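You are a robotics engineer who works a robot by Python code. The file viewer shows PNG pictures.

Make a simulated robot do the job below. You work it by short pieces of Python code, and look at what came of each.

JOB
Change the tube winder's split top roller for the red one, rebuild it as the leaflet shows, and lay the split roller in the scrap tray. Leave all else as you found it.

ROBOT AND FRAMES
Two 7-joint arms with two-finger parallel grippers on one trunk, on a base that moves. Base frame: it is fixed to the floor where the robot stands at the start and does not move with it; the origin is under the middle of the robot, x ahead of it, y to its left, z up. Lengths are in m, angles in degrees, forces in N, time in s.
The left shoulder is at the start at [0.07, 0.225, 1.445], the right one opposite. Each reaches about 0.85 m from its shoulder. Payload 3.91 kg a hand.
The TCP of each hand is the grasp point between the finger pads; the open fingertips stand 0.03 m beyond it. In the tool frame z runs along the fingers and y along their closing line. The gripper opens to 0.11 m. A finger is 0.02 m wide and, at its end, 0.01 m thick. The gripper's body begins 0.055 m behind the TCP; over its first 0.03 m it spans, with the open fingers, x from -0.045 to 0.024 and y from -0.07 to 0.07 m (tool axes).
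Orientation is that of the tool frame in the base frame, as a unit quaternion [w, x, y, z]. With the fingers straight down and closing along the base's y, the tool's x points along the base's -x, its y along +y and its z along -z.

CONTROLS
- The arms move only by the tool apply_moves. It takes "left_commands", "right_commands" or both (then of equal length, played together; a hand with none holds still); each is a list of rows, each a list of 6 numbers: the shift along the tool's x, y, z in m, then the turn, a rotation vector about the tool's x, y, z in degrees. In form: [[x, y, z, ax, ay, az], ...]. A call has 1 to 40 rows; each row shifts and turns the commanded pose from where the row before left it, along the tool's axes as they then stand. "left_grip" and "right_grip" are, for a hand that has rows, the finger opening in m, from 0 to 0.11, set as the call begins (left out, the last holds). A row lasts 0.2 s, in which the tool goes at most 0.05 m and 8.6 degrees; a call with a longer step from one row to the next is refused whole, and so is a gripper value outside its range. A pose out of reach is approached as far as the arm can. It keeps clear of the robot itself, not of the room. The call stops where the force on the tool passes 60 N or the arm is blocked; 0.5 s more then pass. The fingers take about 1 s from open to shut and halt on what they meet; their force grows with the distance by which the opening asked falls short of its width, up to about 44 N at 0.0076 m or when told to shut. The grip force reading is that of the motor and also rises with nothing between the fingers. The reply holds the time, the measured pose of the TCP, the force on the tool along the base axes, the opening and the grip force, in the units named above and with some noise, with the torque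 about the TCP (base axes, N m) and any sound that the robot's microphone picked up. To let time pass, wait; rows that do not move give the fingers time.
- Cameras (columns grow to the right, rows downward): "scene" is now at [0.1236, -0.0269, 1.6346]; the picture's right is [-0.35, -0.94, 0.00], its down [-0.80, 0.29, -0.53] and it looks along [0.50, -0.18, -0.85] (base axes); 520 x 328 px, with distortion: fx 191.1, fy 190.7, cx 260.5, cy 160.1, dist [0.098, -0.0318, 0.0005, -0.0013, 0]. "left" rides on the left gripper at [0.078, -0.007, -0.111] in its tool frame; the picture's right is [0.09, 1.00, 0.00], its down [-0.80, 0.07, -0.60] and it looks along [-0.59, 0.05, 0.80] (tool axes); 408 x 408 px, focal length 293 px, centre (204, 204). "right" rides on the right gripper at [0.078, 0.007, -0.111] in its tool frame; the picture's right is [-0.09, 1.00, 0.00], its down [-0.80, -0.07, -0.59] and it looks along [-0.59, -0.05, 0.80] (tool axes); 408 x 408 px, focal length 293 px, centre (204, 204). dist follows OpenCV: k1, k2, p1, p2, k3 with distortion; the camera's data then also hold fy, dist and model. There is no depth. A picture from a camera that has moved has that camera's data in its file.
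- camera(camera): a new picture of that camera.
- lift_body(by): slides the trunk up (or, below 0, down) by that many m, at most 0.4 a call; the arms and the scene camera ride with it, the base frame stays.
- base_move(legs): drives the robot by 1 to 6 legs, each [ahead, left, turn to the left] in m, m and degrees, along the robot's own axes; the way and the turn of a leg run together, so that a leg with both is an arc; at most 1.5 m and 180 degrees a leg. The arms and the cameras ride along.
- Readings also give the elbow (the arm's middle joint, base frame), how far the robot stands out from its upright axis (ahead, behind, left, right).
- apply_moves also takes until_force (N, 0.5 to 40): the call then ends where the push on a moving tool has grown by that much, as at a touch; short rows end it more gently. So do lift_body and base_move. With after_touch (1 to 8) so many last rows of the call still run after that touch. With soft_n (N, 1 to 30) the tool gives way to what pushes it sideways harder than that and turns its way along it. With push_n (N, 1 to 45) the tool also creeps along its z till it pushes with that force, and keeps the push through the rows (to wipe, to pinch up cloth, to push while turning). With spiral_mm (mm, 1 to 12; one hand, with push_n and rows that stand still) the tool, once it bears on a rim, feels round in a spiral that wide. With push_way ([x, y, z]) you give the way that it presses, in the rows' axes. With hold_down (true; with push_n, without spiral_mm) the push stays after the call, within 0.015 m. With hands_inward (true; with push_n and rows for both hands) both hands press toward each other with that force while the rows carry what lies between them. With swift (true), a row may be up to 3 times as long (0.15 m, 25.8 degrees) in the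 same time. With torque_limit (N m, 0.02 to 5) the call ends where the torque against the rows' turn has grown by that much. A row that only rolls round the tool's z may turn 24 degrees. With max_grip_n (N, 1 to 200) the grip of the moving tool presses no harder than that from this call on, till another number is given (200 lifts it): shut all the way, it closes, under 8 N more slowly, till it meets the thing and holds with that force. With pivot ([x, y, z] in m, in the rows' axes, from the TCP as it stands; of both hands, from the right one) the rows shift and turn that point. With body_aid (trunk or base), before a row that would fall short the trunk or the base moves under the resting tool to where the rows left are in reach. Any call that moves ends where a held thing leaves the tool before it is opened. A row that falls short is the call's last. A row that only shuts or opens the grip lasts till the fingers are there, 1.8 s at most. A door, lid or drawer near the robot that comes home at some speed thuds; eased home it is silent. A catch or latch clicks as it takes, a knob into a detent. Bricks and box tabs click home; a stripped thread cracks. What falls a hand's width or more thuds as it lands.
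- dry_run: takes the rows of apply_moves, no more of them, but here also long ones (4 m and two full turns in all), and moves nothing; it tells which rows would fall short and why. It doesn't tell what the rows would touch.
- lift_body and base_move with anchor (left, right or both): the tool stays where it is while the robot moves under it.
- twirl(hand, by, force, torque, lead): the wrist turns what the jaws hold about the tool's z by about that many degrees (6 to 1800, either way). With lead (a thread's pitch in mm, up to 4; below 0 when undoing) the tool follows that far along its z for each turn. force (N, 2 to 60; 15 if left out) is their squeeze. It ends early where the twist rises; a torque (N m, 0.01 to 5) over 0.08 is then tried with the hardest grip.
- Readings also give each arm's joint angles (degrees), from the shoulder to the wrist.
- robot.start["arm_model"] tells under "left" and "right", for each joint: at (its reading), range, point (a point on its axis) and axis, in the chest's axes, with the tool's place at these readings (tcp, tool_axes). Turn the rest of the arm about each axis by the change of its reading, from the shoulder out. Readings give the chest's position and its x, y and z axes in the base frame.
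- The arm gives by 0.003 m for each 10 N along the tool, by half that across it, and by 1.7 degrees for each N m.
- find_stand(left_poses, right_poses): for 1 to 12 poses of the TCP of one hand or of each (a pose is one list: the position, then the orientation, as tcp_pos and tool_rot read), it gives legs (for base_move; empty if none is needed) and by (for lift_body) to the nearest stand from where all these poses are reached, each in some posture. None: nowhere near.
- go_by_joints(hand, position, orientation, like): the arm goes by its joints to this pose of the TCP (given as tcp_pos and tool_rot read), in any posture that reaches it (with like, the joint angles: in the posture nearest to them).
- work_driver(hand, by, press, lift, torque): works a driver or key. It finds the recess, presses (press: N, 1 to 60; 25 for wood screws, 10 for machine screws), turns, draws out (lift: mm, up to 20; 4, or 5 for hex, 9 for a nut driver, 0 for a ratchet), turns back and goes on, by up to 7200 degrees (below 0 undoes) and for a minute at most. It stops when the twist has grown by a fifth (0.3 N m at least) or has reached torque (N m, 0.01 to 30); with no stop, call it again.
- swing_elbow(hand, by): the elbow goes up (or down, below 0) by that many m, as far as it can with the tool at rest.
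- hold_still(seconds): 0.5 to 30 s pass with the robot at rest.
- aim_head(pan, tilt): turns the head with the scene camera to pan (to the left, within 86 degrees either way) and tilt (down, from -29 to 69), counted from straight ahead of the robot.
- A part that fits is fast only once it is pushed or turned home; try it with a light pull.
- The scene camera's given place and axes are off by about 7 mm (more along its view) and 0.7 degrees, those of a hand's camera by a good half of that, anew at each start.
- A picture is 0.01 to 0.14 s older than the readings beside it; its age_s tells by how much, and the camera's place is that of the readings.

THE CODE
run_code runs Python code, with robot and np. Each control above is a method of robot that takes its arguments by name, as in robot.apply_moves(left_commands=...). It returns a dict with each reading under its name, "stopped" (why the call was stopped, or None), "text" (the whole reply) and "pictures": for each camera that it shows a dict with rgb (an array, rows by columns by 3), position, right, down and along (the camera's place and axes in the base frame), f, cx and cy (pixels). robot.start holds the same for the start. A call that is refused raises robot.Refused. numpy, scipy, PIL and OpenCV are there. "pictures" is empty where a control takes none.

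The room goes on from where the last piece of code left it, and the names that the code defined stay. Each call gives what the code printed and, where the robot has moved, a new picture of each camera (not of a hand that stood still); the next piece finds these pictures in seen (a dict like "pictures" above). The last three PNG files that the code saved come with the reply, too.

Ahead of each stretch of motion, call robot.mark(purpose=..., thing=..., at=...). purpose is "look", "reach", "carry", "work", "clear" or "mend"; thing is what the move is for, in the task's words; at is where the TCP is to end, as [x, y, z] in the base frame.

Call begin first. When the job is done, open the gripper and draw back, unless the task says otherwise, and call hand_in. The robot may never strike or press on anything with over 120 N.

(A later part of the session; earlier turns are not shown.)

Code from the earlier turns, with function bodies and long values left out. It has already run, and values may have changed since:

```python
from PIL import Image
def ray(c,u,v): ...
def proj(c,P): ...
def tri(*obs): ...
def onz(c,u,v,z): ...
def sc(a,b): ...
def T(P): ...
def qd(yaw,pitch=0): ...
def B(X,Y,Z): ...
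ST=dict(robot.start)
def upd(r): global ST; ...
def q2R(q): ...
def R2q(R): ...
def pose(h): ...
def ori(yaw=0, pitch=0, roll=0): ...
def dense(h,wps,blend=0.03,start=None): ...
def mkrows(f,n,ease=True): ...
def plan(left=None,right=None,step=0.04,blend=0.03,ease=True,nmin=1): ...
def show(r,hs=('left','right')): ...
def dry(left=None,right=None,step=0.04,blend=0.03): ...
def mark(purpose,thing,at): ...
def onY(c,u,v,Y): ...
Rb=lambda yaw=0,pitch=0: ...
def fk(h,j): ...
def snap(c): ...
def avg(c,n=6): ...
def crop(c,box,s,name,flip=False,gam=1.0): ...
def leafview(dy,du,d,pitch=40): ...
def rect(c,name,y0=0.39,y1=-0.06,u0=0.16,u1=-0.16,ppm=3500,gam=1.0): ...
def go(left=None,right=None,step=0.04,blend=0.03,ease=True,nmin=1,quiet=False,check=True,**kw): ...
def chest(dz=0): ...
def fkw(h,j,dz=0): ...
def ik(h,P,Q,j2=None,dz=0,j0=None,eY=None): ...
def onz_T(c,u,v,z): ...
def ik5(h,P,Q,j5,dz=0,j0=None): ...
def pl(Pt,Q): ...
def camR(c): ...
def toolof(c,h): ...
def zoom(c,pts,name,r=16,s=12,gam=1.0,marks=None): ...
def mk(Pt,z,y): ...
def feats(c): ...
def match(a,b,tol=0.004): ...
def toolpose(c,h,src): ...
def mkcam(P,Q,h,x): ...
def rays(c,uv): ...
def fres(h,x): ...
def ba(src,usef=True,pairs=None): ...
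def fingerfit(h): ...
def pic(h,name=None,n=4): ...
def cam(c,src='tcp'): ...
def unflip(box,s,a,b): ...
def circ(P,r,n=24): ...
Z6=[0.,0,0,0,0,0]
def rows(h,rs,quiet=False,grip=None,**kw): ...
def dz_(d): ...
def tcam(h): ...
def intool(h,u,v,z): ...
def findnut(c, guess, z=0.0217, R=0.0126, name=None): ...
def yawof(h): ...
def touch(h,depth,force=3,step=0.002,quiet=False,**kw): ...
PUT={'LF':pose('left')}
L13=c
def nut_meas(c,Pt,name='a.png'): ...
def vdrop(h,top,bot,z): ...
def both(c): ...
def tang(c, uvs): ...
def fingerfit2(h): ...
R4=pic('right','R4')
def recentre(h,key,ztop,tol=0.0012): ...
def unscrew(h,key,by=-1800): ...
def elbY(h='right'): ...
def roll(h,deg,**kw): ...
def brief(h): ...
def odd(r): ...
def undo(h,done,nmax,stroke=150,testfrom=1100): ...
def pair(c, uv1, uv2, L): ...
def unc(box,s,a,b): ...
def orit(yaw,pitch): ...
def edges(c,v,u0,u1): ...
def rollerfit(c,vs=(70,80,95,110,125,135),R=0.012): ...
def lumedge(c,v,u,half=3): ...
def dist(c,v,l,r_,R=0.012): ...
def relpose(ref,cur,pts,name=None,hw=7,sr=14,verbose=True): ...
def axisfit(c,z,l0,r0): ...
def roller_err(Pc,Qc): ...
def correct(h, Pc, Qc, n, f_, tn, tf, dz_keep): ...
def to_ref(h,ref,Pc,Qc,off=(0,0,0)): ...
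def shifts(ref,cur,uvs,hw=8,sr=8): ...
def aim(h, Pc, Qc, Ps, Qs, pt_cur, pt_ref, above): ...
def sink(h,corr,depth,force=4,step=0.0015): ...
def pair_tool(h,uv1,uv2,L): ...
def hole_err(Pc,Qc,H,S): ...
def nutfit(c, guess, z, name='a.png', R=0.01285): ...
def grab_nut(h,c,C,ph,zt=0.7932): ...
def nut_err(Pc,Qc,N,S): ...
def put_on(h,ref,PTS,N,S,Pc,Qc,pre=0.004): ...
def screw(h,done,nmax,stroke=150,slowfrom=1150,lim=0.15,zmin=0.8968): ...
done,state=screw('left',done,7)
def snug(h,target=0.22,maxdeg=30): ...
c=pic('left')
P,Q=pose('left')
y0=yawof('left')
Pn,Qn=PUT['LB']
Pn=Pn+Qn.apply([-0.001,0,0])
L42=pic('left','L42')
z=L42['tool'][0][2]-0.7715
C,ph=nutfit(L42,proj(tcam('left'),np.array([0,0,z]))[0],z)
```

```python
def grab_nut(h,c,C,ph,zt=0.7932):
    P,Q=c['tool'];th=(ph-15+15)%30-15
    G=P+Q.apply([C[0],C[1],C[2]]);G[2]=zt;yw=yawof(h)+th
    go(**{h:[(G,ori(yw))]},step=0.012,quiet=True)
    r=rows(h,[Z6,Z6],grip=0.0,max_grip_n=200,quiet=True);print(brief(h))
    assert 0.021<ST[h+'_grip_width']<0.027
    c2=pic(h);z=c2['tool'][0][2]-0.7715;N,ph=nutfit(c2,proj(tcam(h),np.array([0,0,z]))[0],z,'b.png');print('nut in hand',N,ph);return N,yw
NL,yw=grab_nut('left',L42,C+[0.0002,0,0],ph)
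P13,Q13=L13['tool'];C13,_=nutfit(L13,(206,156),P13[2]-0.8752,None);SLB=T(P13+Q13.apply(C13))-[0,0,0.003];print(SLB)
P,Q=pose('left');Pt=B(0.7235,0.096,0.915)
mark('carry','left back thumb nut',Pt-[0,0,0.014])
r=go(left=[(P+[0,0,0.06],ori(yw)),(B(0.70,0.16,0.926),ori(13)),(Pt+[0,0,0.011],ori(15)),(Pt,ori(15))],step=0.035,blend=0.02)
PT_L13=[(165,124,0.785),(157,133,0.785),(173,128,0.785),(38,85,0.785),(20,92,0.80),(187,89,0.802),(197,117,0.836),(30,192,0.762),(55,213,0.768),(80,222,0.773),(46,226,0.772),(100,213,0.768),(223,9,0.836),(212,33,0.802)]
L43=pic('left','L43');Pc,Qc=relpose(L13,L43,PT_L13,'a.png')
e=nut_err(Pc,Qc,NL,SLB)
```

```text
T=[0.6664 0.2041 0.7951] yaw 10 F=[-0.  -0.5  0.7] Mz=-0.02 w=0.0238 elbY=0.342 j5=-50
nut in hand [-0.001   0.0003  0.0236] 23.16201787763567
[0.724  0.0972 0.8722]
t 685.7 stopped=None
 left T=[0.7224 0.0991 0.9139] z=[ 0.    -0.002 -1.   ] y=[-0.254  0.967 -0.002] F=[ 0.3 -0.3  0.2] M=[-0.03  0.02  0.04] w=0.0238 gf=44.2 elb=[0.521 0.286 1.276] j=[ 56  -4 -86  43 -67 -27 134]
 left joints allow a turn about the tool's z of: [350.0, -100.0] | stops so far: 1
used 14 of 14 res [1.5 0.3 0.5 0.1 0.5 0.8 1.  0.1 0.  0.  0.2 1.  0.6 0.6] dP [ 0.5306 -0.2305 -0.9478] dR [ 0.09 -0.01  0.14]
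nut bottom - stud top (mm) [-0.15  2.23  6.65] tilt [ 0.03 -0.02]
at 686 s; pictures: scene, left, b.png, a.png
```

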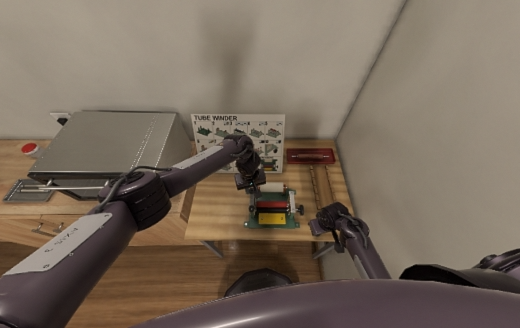

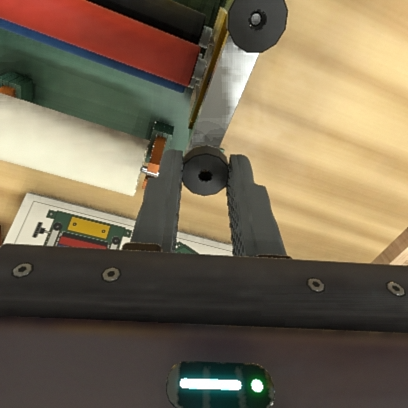

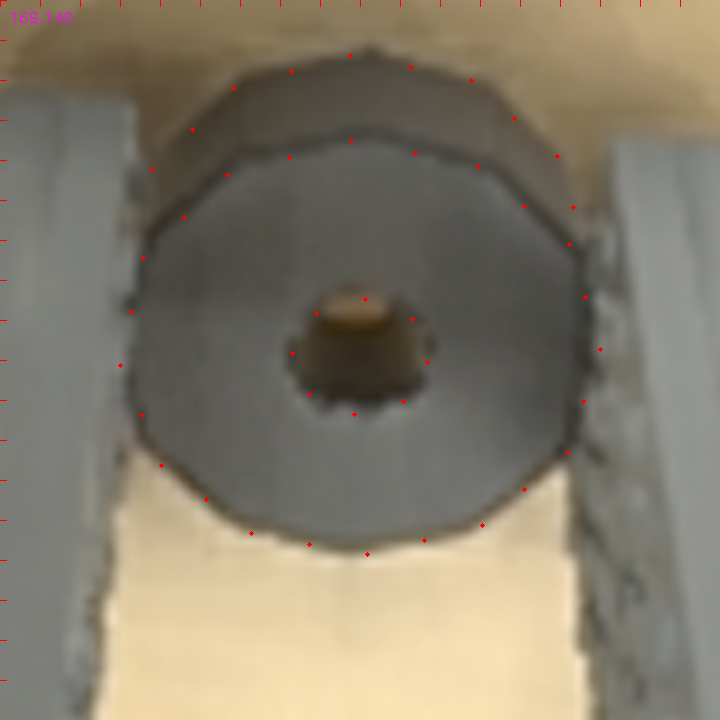

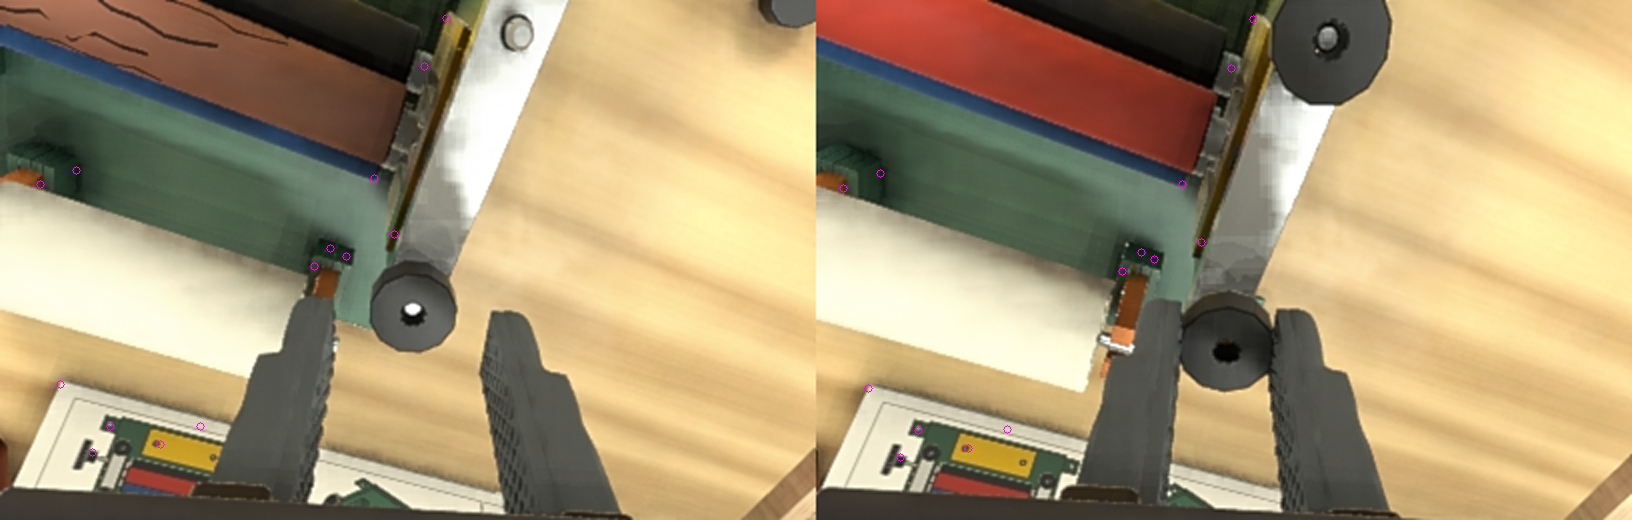

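```python
NL=np.array([0.0,0.0003,0.0225])
L44,e=put_on('left',L13,PT_L13,NL,SLB,Pc,Qc,pre=0.003)
zoom([L13,L44],[(205,160),(205,160)],'a.png',r=48,s=8,gam=0.7)
```

```text
nut bottom - stud top (mm) [-1.13  1.98  7.75] tilt [ 0.03 -0.02]
used 14 of 14 res [0.5 0.5 0.5 0.5 0.3 1.  1.6 0.2 0.3 0.1 0.2 3.  0.2 0.2] dP [-0.6825  1.1985  0.0422] dR [0.16 0.06 0.04]
nut bottom - stud top (mm) [-0.   -0.99  3.54] tilt [-0.15  0.02]
t 688.5 stopped=stopped in row 8 (left hand): the force on the tool changed by as much as was asked; the commanded pose now lies on the row's line, as far along as the tool got
 left T=[0.7231 0.0948 0.9021] z=[-0.002 -0.    -1.   ] y=[-0.253  0.968  0.   ] F=[-0.5  0.7 -0.2] M=[ 0.01  0.09 -0.07] w=0.0232 gf=43.8 elb=[0.521 0.276 1.278] j=[ 55  -6 -87  39 -65 -26 132]
 left joints allow a turn about the tool's z of: [350.0, -100.0] | stops so far: 1 | stopped in row 8 (left hand): the force on the tool changed by as much as was asked; the commanded pose now lies on the row's line, as far along as the tool got
used 14 of 14 res [0.5 0.9 0.2 0.3 0.6 1.4 0.5 0.7 0.3 0.2 0.5 1.8 0.3 0.5] dP [1.0905 1.3094 0.811 ] dR [ 0.43  0.21 -0.09]
nut bottom - stud top (mm) [-0.07 -0.58 -2.29] tilt [-0.32  0.4 ]
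at 688 s; pictures: scene, left, a.png
```

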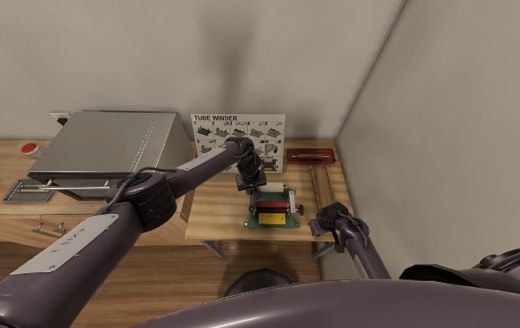

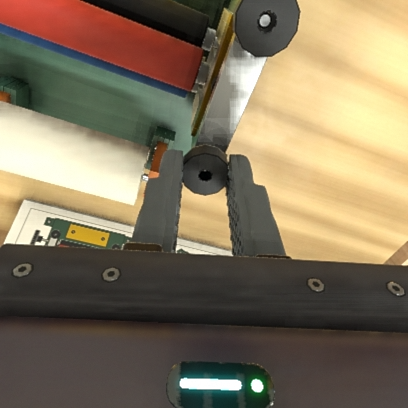

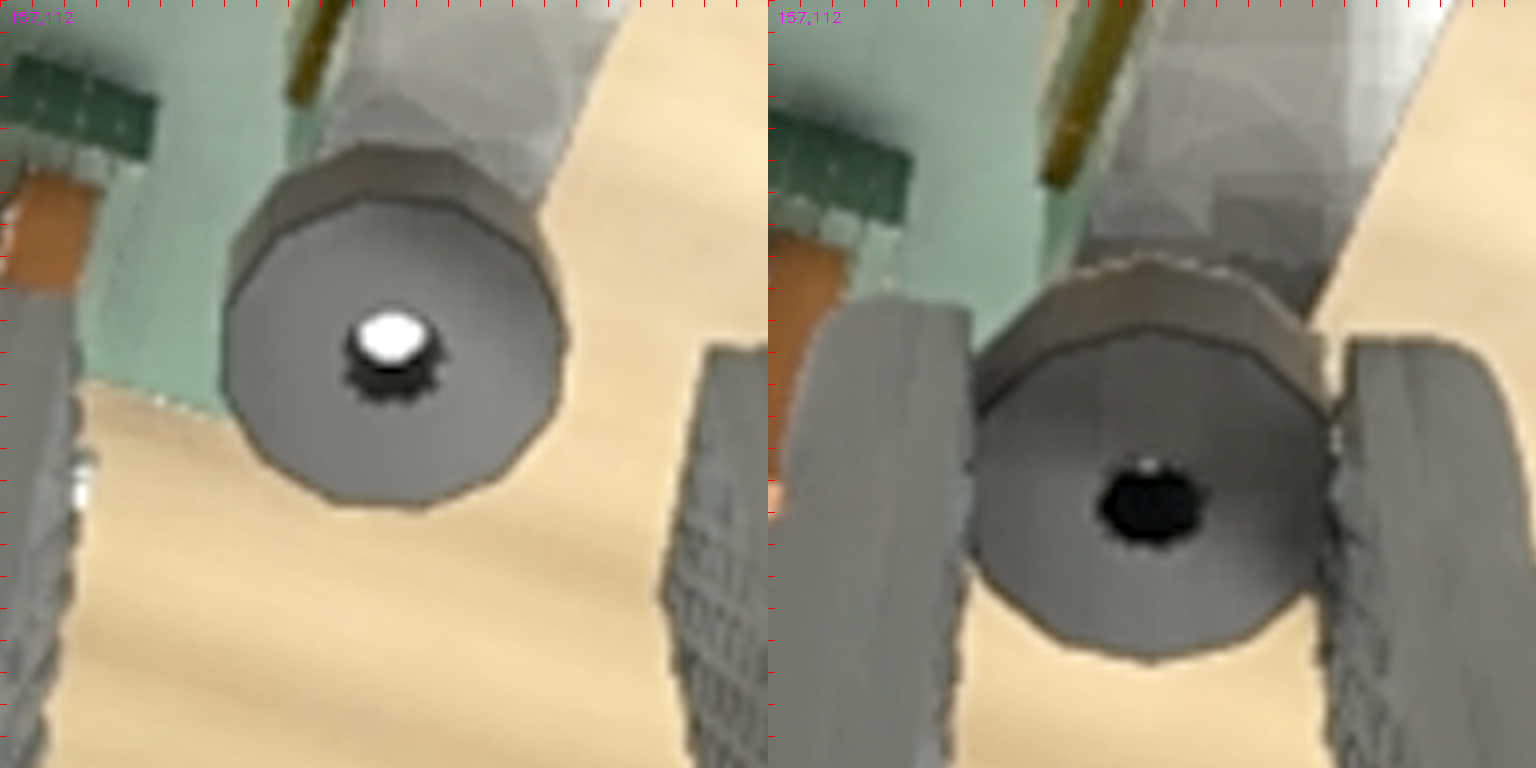

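```python
def start_thread(h):
    y0=yawof(h)
    r=rows(h,[[0,0,0,0,0,15]]*10,push_n=4,torque_limit=0.3,max_grip_n=25,quiet=True);print(brief(h),r['stopped'])
    d=(y0-yawof(h))%360
    if r['stopped'] or odd(r): print(r['text']);return d,False
    z0=pose(h)[0][2]
    r=rows(h,[dz_(-0.001)]*6,until_force=9,quiet=True)
    print('pull: rose %.4f'%(pose(h)[0][2]-z0),r['stopped'] and r['stopped'][:40],brief(h));return d,bool(r['stopped'])
mark('work','left back thumb nut',pose('left')[0]-[0,0,0.004])
done,ok=start_thread('left')
if ok:
    done,state=screw('left',done,11,slowfrom=1360);print(done,state)
c=pic('left');crop(c,(140,120,270,230),7,'a.png',flip=True,gam=0.7)
```

```text
T=[0.7231 0.0952 0.9026] yaw -135 F=[-6.5 -1.7  4.5] Mz=0.03 w=0.0233 elbY=0.257 j5=-54 None
pull: rose 0.0000 stopped in row 6 (left hand): the force  T=[0.723  0.0953 0.9026] yaw -135 F=[ 1.9 -1.   0.2] Mz=-0.04 w=0.0233 elbY=0.262 j5=-54
300 T=[0.7242 0.097  0.9009] yaw -136 F=[4.  1.7 0.8] Mz=0.01 w=0.0251 elbY=0.261 j5=-55 None
450 T=[0.7227 0.0963 0.9006] yaw -136 F=[4.9 3.9 0.5] Mz=0.05 w=0.0252 elbY=0.262 j5=-56 None
600 T=[0.7232 0.0975 0.8998] yaw -135 F=[6.2 1.3 0.3] Mz=0.02 w=0.0240 elbY=0.267 j5=-56 None
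751 T=[0.7227 0.0972 0.8986] yaw -136 F=[4.  3.7 0.7] Mz=0.04 w=0.0252 elbY=0.264 j5=-57 None
901 T=[0.7246 0.097  0.8987] yaw -135 F=[ 4.2  2.  -1. ] Mz=0.02 w=0.0251 elbY=0.266 j5=-57 None
1051 T=[0.7239 0.0967 0.8994] yaw -136 F=[4.2 1.9 0.2] Mz=0.05 w=0.0233 elbY=0.263 j5=-57 None
1201 T=[0.7235 0.0948 0.8985] yaw -135 F=[ 1.5  2.6 -0.5] Mz=0.04 w=0.0247 elbY=0.262 j5=-58 None
1352 T=[0.7224 0.0967 0.8977] yaw -136 F=[ 1.9  1.7 -0.2] Mz=0.01 w=0.0251 elbY=0.260 j5=-58 None
1459 T=[0.7219 0.096  0.8977] yaw -92 F=[1.1 1.2 0.6] Mz=-0.11 w=0.0236 elbY=0.268 j5=-62 stopped in row 15 (left hand): the torque grew by the amount asked; th
1458.7968543930824 stop
at 755 s; pictures: scene, left, a.png
```

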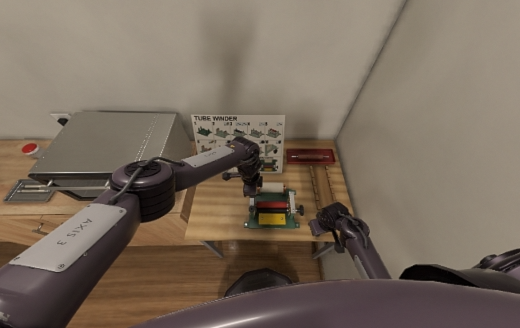

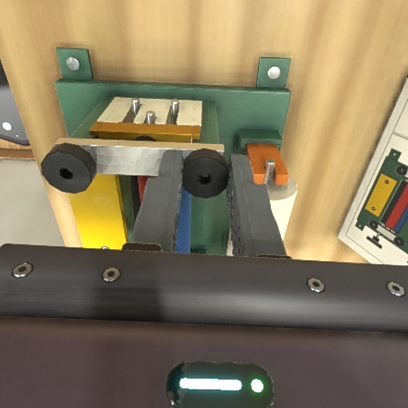

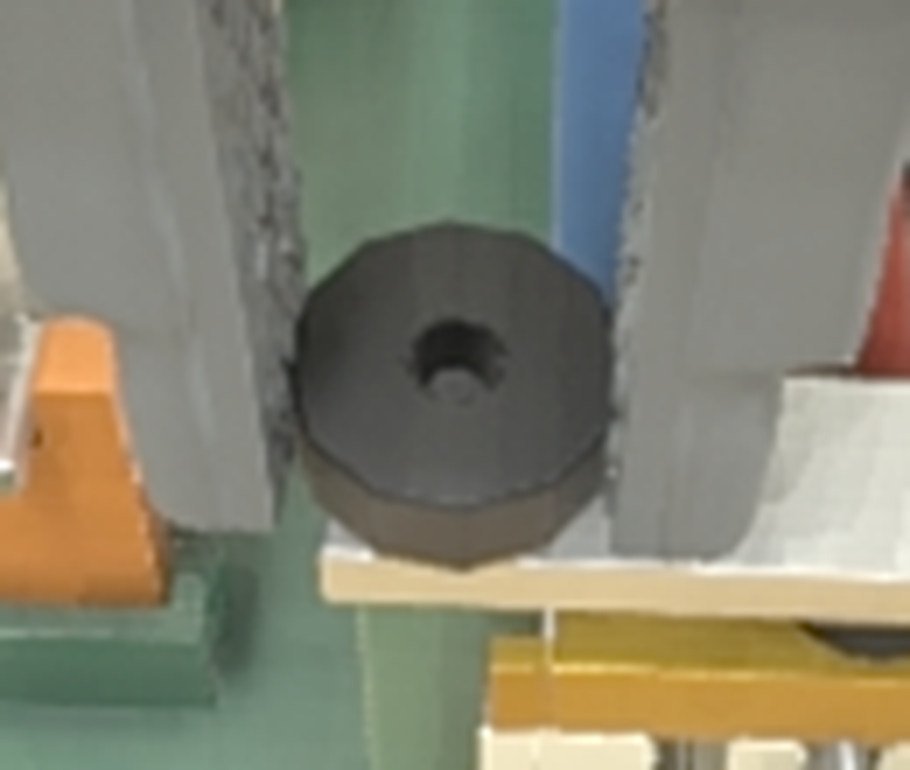

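```python
print(snug('left'))
L45=pic('left','L45');crop(L45,(30,70,310,230),5,'a.png',flip=True,gam=0.8)
```

```text
snug: start 0.04 torques [0.26] turned 1.1 T=[0.722  0.096  0.8977] yaw -94 F=[2.1 0.5 0.5] Mz=0.26 w=0.0234 elbY=0.269 j5=-61
True
at 756 s; pictures: scene, a.png
```

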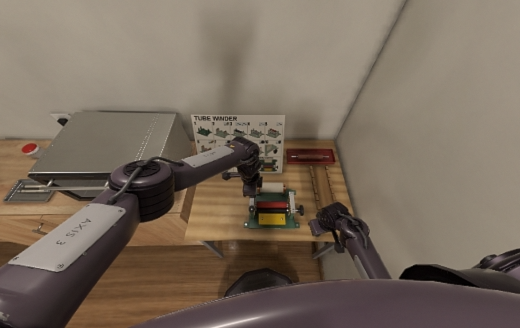

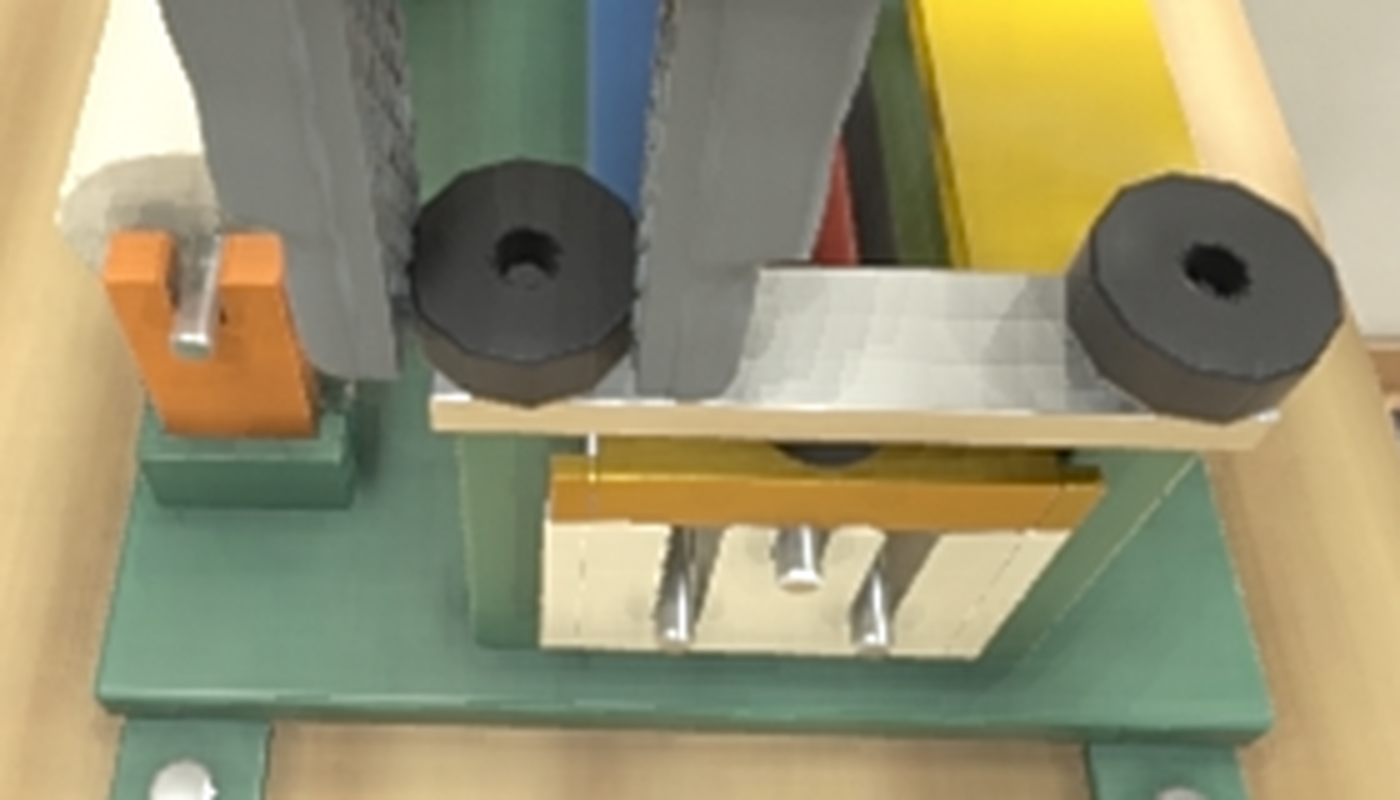

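```python
mark('clear','left back thumb nut',B(0.60,0.27,0.97))
rows('left',[Z6],grip=0.04,quiet=True)
P,Q=pose('left');y0=yawof('left')
r=go(left=[(P+[0,0,0.035],ori(y0+8)),(B(0.60,0.27,0.97),ori(0))],blend=0.025,left_grip=0.05)
mark('reach','right front thumb nut',PUT['RF'][0])
R45=pic('right','R45');z=R45['tool'][0][2]-0.772
C,ph=nutfit(R45,(196,143),z,None);print(C,ph)
NR,yw=grab_nut('right',R45,C+[0.0002,0,0],ph,zt=0.7942)
P4,Q4=R4['tool'];C4,_=nutfit(R4,(197.7,148.8),P4[2]-0.8762,None);SRF=T(P4+Q4.apply(C4))-[0,0,0.003];print(SRF)
P,Q=pose('right');Pt=B(0.6505,-0.0715,0.916)
mark('carry','right front thumb nut',Pt-[0,0,0.014])
r=go(right=[(P+[0,0,0.06],ori(yw)),(B(0.61,-0.135,0.926),ori(15)),(Pt+[0,0,0.011],ori(15)),(Pt,ori(15))],step=0.035,blend=0.02)
PT_R4=[(263,93,0.812),(374,113,0.812),(250,57,0.814),(237,118,0.814),(171,44,0.767),(161,25,0.765),(160,57,0.765),(191,27,0.773),(137,92,0.82),(158,116,0.802),(45,108,0.775),(50,160,0.78),(192,82,0.78),(210,85,0.78),(316,214,0.785),(349,227,0.767),(376,142,0.814)]
R46=pic('right','R46');Pc,Qc=relpose(R4,R46,PT_R4,'a.png')
e=nut_err(Pc,Qc,NR,SRF)
```

```text
t 761.3 stopped=None
 left T=[0.6001 0.269  0.9693] z=[ 0.002 -0.002 -1.   ] y=[-0.001  1.    -0.002] F=[-0.4  0.4  0.3] M=[-0.    0.01  0.  ] w=0.0503 gf=0.0 elb=[0.423 0.49  1.295] j=[ 51  41 -81  98 -76 -31 130]
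 left joints allow a turn about the tool's z of: [330.0, -40.0] | stops so far: 1
[-0.001  -0.0012  0.0528] 8.985703756581444
T=[ 0.5869 -0.1786  0.7944] yaw 9 F=[ 0.3  0.4 -0.6] Mz=0.00 w=0.0246 elbY=-0.209 j5=-16
nut in hand [-0.0007  0.      0.0229] 0.20897268308578457
[ 0.651  -0.0712  0.8732]
t 766.6 stopped=None
 right T=[ 0.6494 -0.0719  0.9169] z=[ 0.003  0.005 -1.   ] y=[-0.264  0.964  0.004] F=[-0.2 -0.2 -0.9] M=[0.01 0.   0.01] w=0.0246 gf=43.9 elb=[ 0.307 -0.183  1.152] j=[-13   2  -3 100 -19 -86  18]
 right joints allow a turn about the tool's z of: [200.0, -290.0] | stops so far: 1
used 17 of 17 res [0.  0.2 0.2 0.2 0.1 0.2 0.3 0.2 0.2 0.5 0.2 0.  0.5 0.  0.5 0.1 0.1] dP [ 0.4383  0.4817 -0.767 ] dR [-0.03 -0.13 -0.07]
nut bottom - stud top (mm) [-0.32  0.15  9.54] tilt [0.3  0.24]
at 767 s; pictures: scene, right, left, b.png, a.png
```

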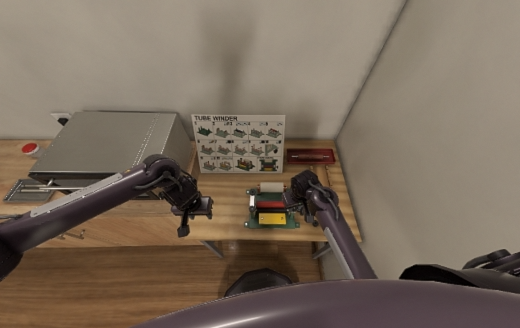

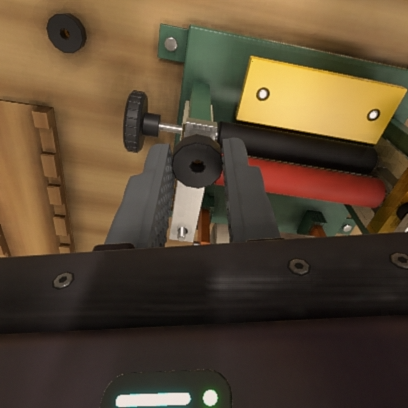

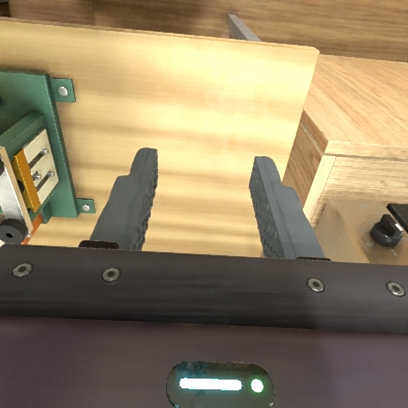

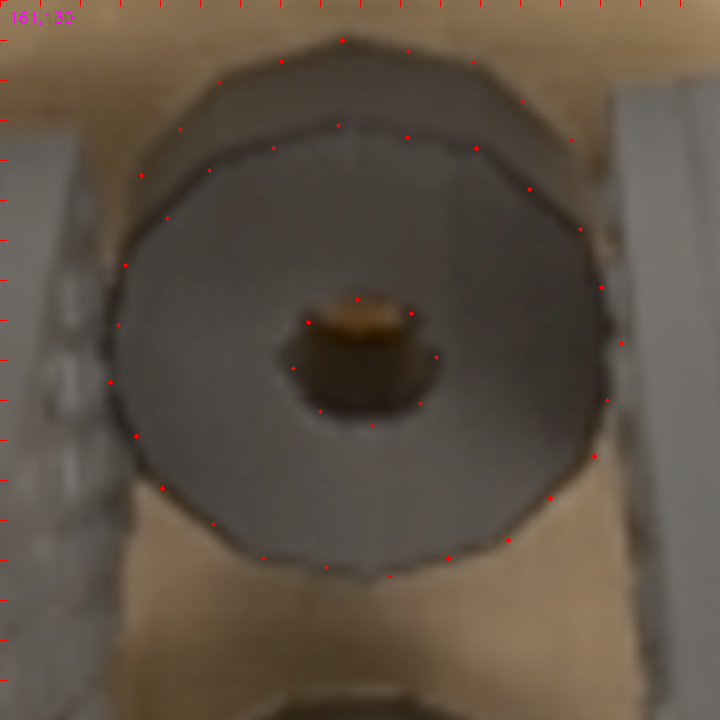

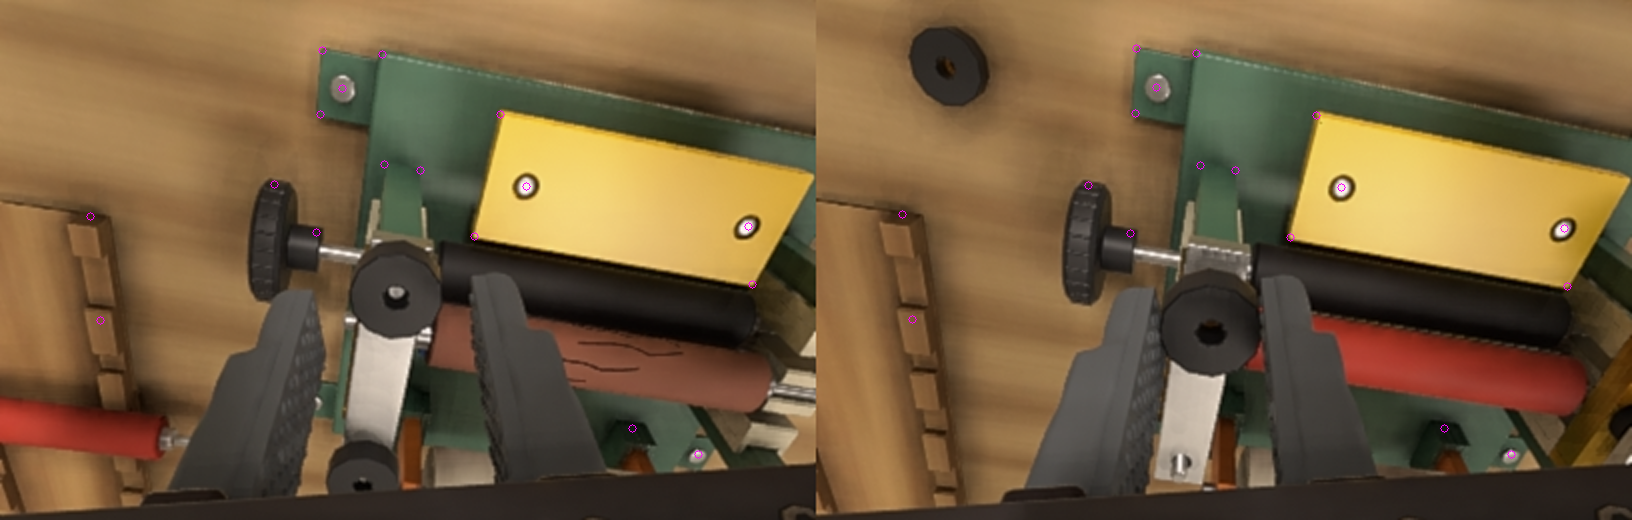

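```python
print(NR,SRF,PT_R4,Pc,Qc)
print(PUT)
brief('right')
```

```text
[-0.0007  0.      0.0229] [ 0.651  -0.0712  0.8732] [(263, 93, 0.812), (374, 113, 0.812), (250, 57, 0.814), (237, 118, 0.814), (171, 44, 0.767), (161, 25, 0.765), (160, 57, 0.765), (191, 27, 0.773), (137, 92, 0.82), (158, 116, 0.802), (45, 108, 0.775), (50, 160, 0.78), (192, 82, 0.78), (210, 85, 0.78), (316, 214, 0.785), (349, 227, 0.767), (376, 142, 0.814)] [ 0.6259 -0.1886  0.9161] Rotation.from_matrix(array([[-0.9965, -0.0828,  0.006 ],
                            [-0.0828,  0.9966,  0.0032],
                            [-0.0062,  0.0027, -1.    ]]))
{'LF': (array([0.6317, 0.0907, 0.7927]), Rotation.from_matrix(array([[-0.9963, -0.0859,  0.0043],
                            [-0.0859,  0.9963, -0.0058],
                            [-0.0037, -0.0062, -1.    ]]))), 'LB': (array([0.6915, 0.0792, 0.7928]), Rotation.from_matrix(array([[-0.9965, -0.0839, -0.0021],
                            [-0.0839,  0.9965,  0.0019],
                            [ 0.0019,  0.0021, -1.    ]]))), 'Lstrap': (array([0.6717, 0.1406, 0.7911]), Rotation.from_matrix(array([[-0.9845,  0.1753, -0.0005],
                            [ 0.1753,  0.9845, -0.006 ],
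                            [-0.0005, -0.006 , -1.    ]]))), 'Lpad': (array([0.6815, 0.1974, 0.7983]), Rotation.from_matrix(array([[-0.9827,  0.1851,  0.0038],
                            [ 0.1851,  0.9827, -0.0024],
                            [-0.0042, -0.0016, -1.    ]]))), 'RF': (array([ 0.5432, -0.2819,  0.7939]), Rotation.from_matrix(array([[-0.9969, -0.078 ,  0.01  ],
                            [-0.078 ,  0.997 ,  0.0004],
                            [-0.01  , -0.0004, -0.9999]]))), 'RB': (array([ 0.5854, -0.2884,  0.7942]), Rotation.from_matrix(array([[-0.9968, -0.08  ,  0.0001],
                            [-0.08  ,  0.9968, -0.002 ],
                            [ 0.0001, -0.002 , -1.    ]]))), 'Rstrap': (array([ 0.5659, -0.3332,  0.7922]), Rotation.from_matrix(array([[-0.9831,  0.1832,  0.006 ],
                            [ 0.1832,  0.9831, -0.0006],
                            [-0.006 ,  0.0006, -1.    ]]))), 'Rpad': (array([ 0.5607, -0.3767,  0.7991]), Rotation.from_matrix(array([[-0.9831,  0.1832,  0.0024],
                            [ 0.1832,  0.9831,  0.0038],
                            [-0.0016,  0.0042, -1.    ]])))}
at 767 s; pictures: none, as the robot has not moved
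```

```python
print(brief('right'), ST['right_joint angles'])
```

```text
T=[ 0.6494 -0.0719  0.9169] yaw 15 F=[-0.2 -0.2 -0.9] Mz=0.01 w=0.0246 elbY=-0.183 j5=-19 [-12.9, 1.9, -2.9, 99.7, -19.4, -86.1, 17.9]
at 767 s; pictures: none, as the robot has not moved
```

```python
mark('carry','right front thumb nut',B(0.6497,-0.072,0.902))
c,e=put_on('right',R4,PT_R4,NR,SRF,Pc,Qc,pre=0.003)
print(brief('right'))
crop(c,(104,60,304,260),4,'a.png',gam=0.8)
```

```text
nut bottom - stud top (mm) [-0.32  0.15  9.54] tilt [0.3  0.24]
used 17 of 17 res [0.  0.  0.2 0.  0.  0.  0.2 0.2 0.2 0.5 0.2 0.  0.5 0.2 0.  0.  0. ] dP [ 0.8686  1.9041 -0.0132] dR [-0.05 -0.08 -0.09]
nut bottom - stud top (mm) [-0.02  0.53  3.79] tilt [0.26 0.22]
t 770.0 stopped=stopped in row 11 (right hand): the force on the tool changed by as much as was asked; the commanded pose now lies on the row's line, as far along as the tool got
 right T=[ 0.6502 -0.0726  0.9017] z=[ 0.003  0.007 -1.   ] y=[-0.264  0.964  0.006] F=[ 0.2 -1.2 -1.4] M=[ 0.05 -0.    0.  ] w=0.0245 gf=43.8 elb=[ 0.313 -0.181  1.147] j=[-12   3  -4  97 -19 -84  18]
 right joints allow a turn about the tool's z of: [170.0, -290.0] | stops so far: 1 | stopped in row 11 (right hand): the force on the tool changed by as much as was asked; the commanded pose now lies on the row's line, as far along as the tool got
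used 16 of 17 res [0.  0.3 0.2 0.  0.  0.2 0.2 0.3 0.2 0.5 0.2 0.3 1.2 0.  0.3 0. ] dP [0.5516 1.3537 0.3439] dR [-0.03 -0.1  -0.01]
nut bottom - stud top (mm) [ 0.62  0.34 -4.55] tilt [0.25 0.35]
T=[ 0.6502 -0.0726  0.9017] yaw 15 F=[ 0.2 -1.2 -1.4] Mz=0.00 w=0.0245 elbY=-0.181 j5=-19
at 770 s; pictures: scene, right, a.png
```

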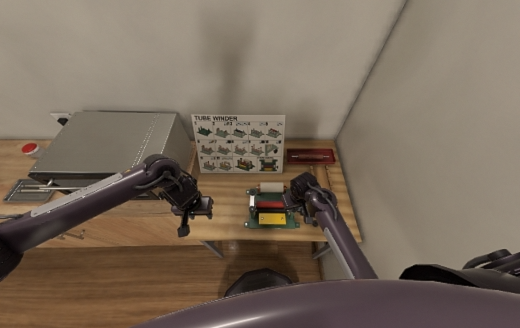

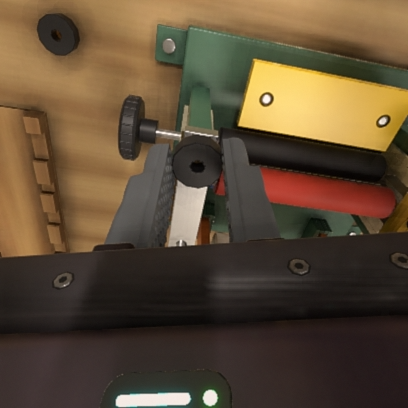

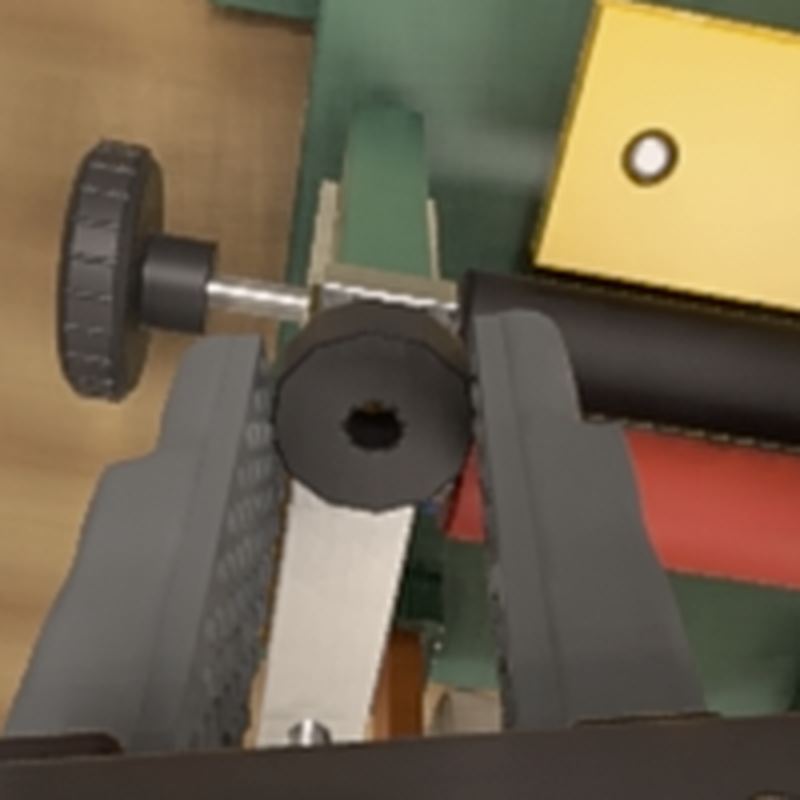

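```python
def start_thread(h,n=10):
    y0=yawof(h)
    r=rows(h,[[0,0,0,0,0,15]]*n,push_n=4,torque_limit=0.3,max_grip_n=25,quiet=True);print(brief(h),r['stopped'])
    d=(y0-yawof(h))%360
    if r['stopped'] or odd(r): print(r['text']);return d,False
    z0=pose(h)[0][2]
    r=rows(h,[dz_(-0.001)]*6,until_force=9,quiet=True)
    print('pull: rose %.4f'%(pose(h)[0][2]-z0),r['stopped'] and r['stopped'][:40],brief(h));return d,bool(r['stopped'])
print(robot.dry_run(right_commands=[[0,0,0,0,0,15]]*6)['text'])
mark('work','right front thumb nut',B(0.6502,-0.0726,0.898))
done,ok=start_thread('right',6)
print(done,ok,ST['right_joint angles'])
```

```text
every row is in reach
T=[ 0.6499 -0.0731  0.9015] yaw -75 F=[-0.7 -1.7  3. ] Mz=0.02 w=0.0251 elbY=-0.164 j5=27 None
pull: rose 0.0000 stopped in row 6 (right hand): the force T=[ 0.6499 -0.0731  0.9015] yaw -75 F=[ 0.4 -1.1 -1.6] Mz=0.00 w=0.0251 elbY=-0.164 j5=27
90.03304389509219 True [-12.3, -0.6, -10.2, 96.5, 26.9, -83.4, 68.3]
at 773 s; pictures: scene, right
```

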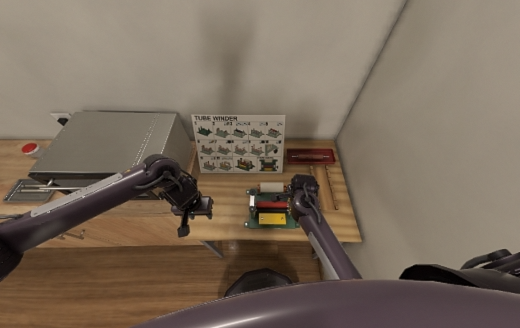

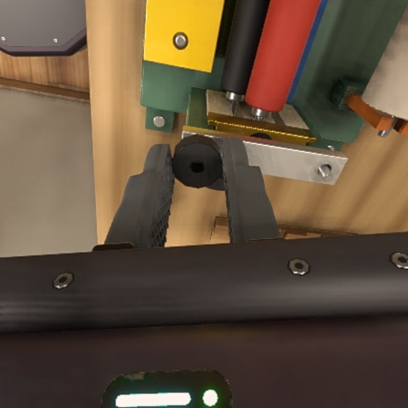

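```python
R6=pic('right')
done,state=screw('right',done,4,slowfrom=1300)
print(done,state)
```

```text
241 T=[ 0.649  -0.0718  0.9014] yaw -75 F=[ 1.2  3.5 -0.7] Mz=0.03 w=0.0235 elbY=-0.160 j5=30 None
391 T=[ 0.6507 -0.0716  0.9032] yaw -75 F=[ 1.   1.4 -0.3] Mz=0.03 w=0.0249 elbY=-0.161 j5=32 None
542 T=[ 0.6497 -0.0728  0.9024] yaw -75 F=[ 0.7 -0.8  0.3] Mz=0.05 w=0.0251 elbY=-0.163 j5=32 None
692 T=[ 0.6497 -0.0718  0.9011] yaw -75 F=[ 0.7  1.1 -0.6] Mz=-0.01 w=0.0236 elbY=-0.159 j5=34 None
692.3074028033063 on
at 801 s; pictures: scene
```

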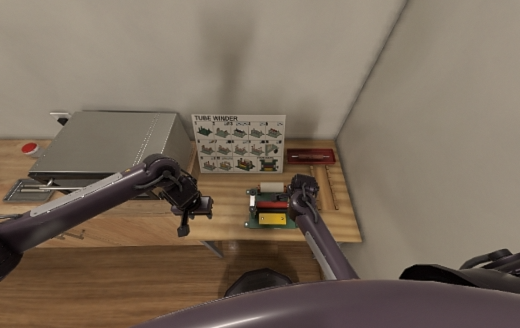

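```python
c=pic('right')
a=np.hstack([R6['rgb'][90:250,120:360],c['rgb'][90:250,120:360]]);Image.fromarray(a).resize((1440,480),Image.LANCZOS).save('a.png')
done,state=screw('right',done,4,slowfrom=1300)
print(done,state)
c2=pic('right')
a=np.hstack([c['rgb'][90:250,120:360],c2['rgb'][90:250,120:360]]);Image.fromarray(a).resize((1440,480),Image.LANCZOS).save('b.png')
```

```text
842 T=[ 0.6495 -0.072   0.902 ] yaw -75 F=[ 2.   1.3 -0.2] Mz=-0.04 w=0.0250 elbY=-0.162 j5=32 None
992 T=[ 0.6497 -0.0724  0.901 ] yaw -75 F=[0.3 2.1 1.9] Mz=0.03 w=0.0255 elbY=-0.159 j5=34 None
1142 T=[ 0.6493 -0.0717  0.9005] yaw -75 F=[0.1 1.2 0. ] Mz=0.03 w=0.0236 elbY=-0.158 j5=31 None
1293 T=[ 0.6491 -0.072   0.9008] yaw -75 F=[ 1.6  1.5 -0.1] Mz=0.02 w=0.0249 elbY=-0.157 j5=34 None
1292.5432665737699 on
at 826 s; pictures: scene, a.png, b.png
```

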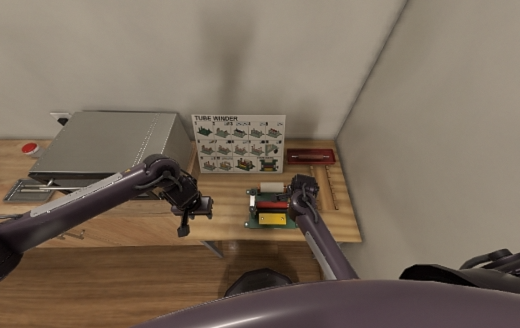

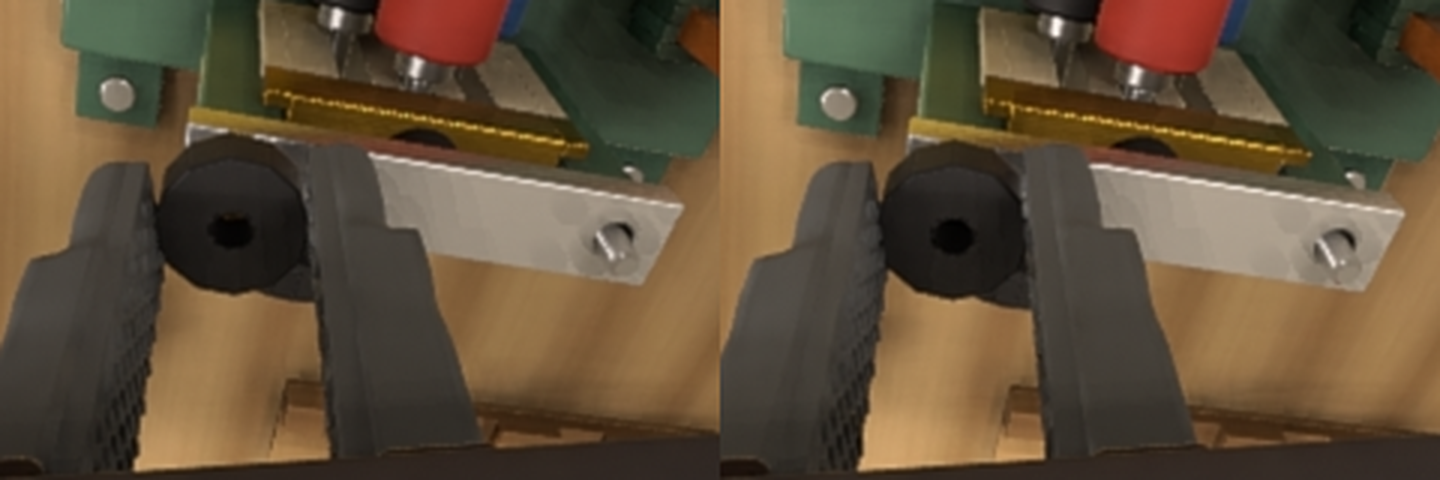

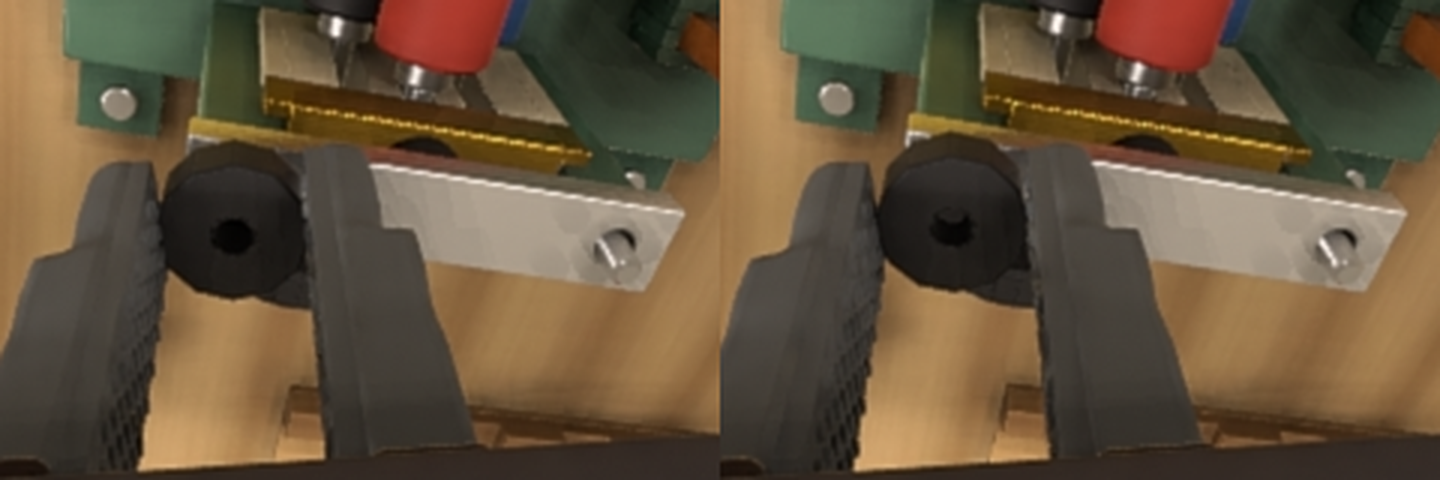

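```python
def screw(h,done,nmax,stroke=150,slowfrom=1150,lim=0.15,zt=None):
    for k in range(nmax):
        rows(h,[Z6],quiet=True,grip=0.036)
        want=0.9015-0.0035*min(done,1450)/1450 if zt is None else zt
        d=float(np.clip(pose(h)[0][2]-want,0,0.002))
        rows(h,[[0,0,d/7,0,0,-stroke/7]]*7,quiet=True)
        rows(h,[Z6],quiet=True,grip=0.0,max_grip_n=15)
        y0=yawof(h);n=7 if done+stroke<=slowfrom else 20
        r=rows(h,[[0,0,0,0,0,stroke/n]]*n,quiet=True,torque_limit=lim)
        done+=(y0-yawof(h))%360
        print(round(done),brief(h),r['stopped'] and r['stopped'][:70])
        if odd(r) or elbY()<-0.25: print(r['text']);return done,'trouble'
        if r['stopped']: return done,'stop'
    return done,'on'
done,state=screw('right',done,2,slowfrom=1300)
print(done,state)
```

```text
1442 T=[ 0.6497 -0.0721  0.899 ] yaw -75 F=[1.6 2.  0.1] Mz=0.08 w=0.0252 elbY=-0.155 j5=31 None
1451 T=[ 0.6506 -0.0725  0.898 ] yaw 67 F=[-0.5 -0.6  0.2] Mz=0.06 w=0.0239 elbY=-0.194 j5=-37 stopped in row 3 (right hand): the torque grew by the amount asked; th
1450.906319708174 stop
at 840 s; pictures: scene, right
```

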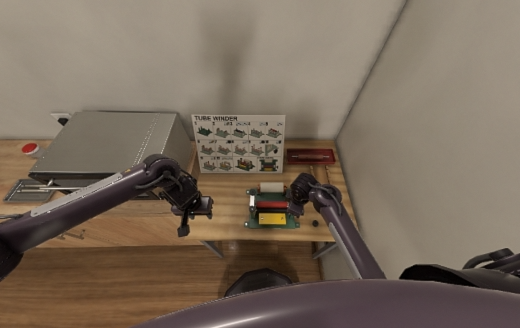

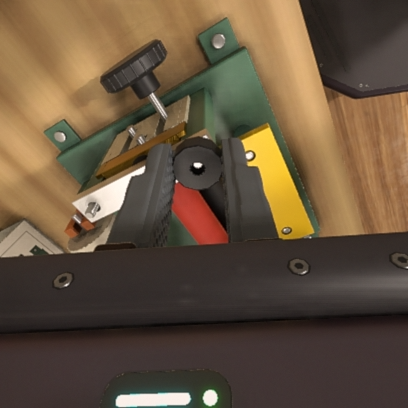

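```python
print(snug('right'))
R7=pic('right')
```

```text
snug: start 0.04 torques [0.25] turned 1.5 T=[ 0.6507 -0.0724  0.898 ] yaw 65 F=[-2.8 -1.1  0.7] Mz=0.25 w=0.0233 elbY=-0.197 j5=-36
True
at 841 s; pictures: scene
```

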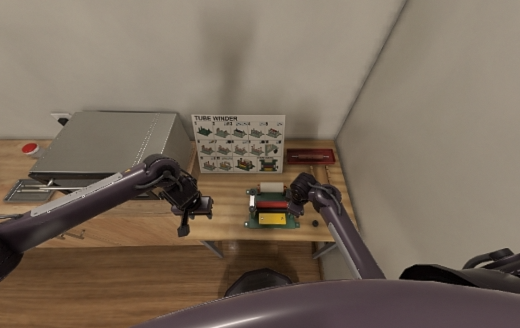

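```python
P,Q=pose('right');Pn=PUT['RB'][0];tn=T(Pn);print(tn)
mark('clear','right front thumb nut',P+[0,0,0.02])
rows('right',[Z6],grip=0.039,quiet=True)
mark('reach','right back thumb nut',Pn)
r=go(right=[(P+[0,0,0.022],Q),(B(tn[0],tn[1],0.905),ori(15)),(Pn+[0,0,0.028],ori(15))],step=0.03,blend=0.025)
c=pic('right');z=c['tool'][0][2]-0.7715
g=proj(cam(c),np.array([Pn[0],Pn[1],0.7715]))[0];print(g)
C,ph=nutfit(c,g,z,'a.png');print(C,ph)
```

```text
[ 0.6282 -0.1769  0.7942]
t 846.2 stopped=None
 right T=[ 0.628  -0.1754  0.8208] z=[ 0.003  0.005 -1.   ] y=[-0.264  0.964  0.004] F=[-0.2 -0.2 -0.8] M=[-0.01 -0.01 -0.03] w=0.0394 gf=0.0 elb=[ 0.294 -0.193  1.149] j=[-16   3  10  85 -17 -69   2]
 right joints allow a turn about the tool's z of: [70.0, -300.0] | stops so far: 1
[194.9131 141.9488]
[ 0.0019 -0.0013  0.0493] 23.46742600684974
at 846 s; pictures: scene, right, a.png
```

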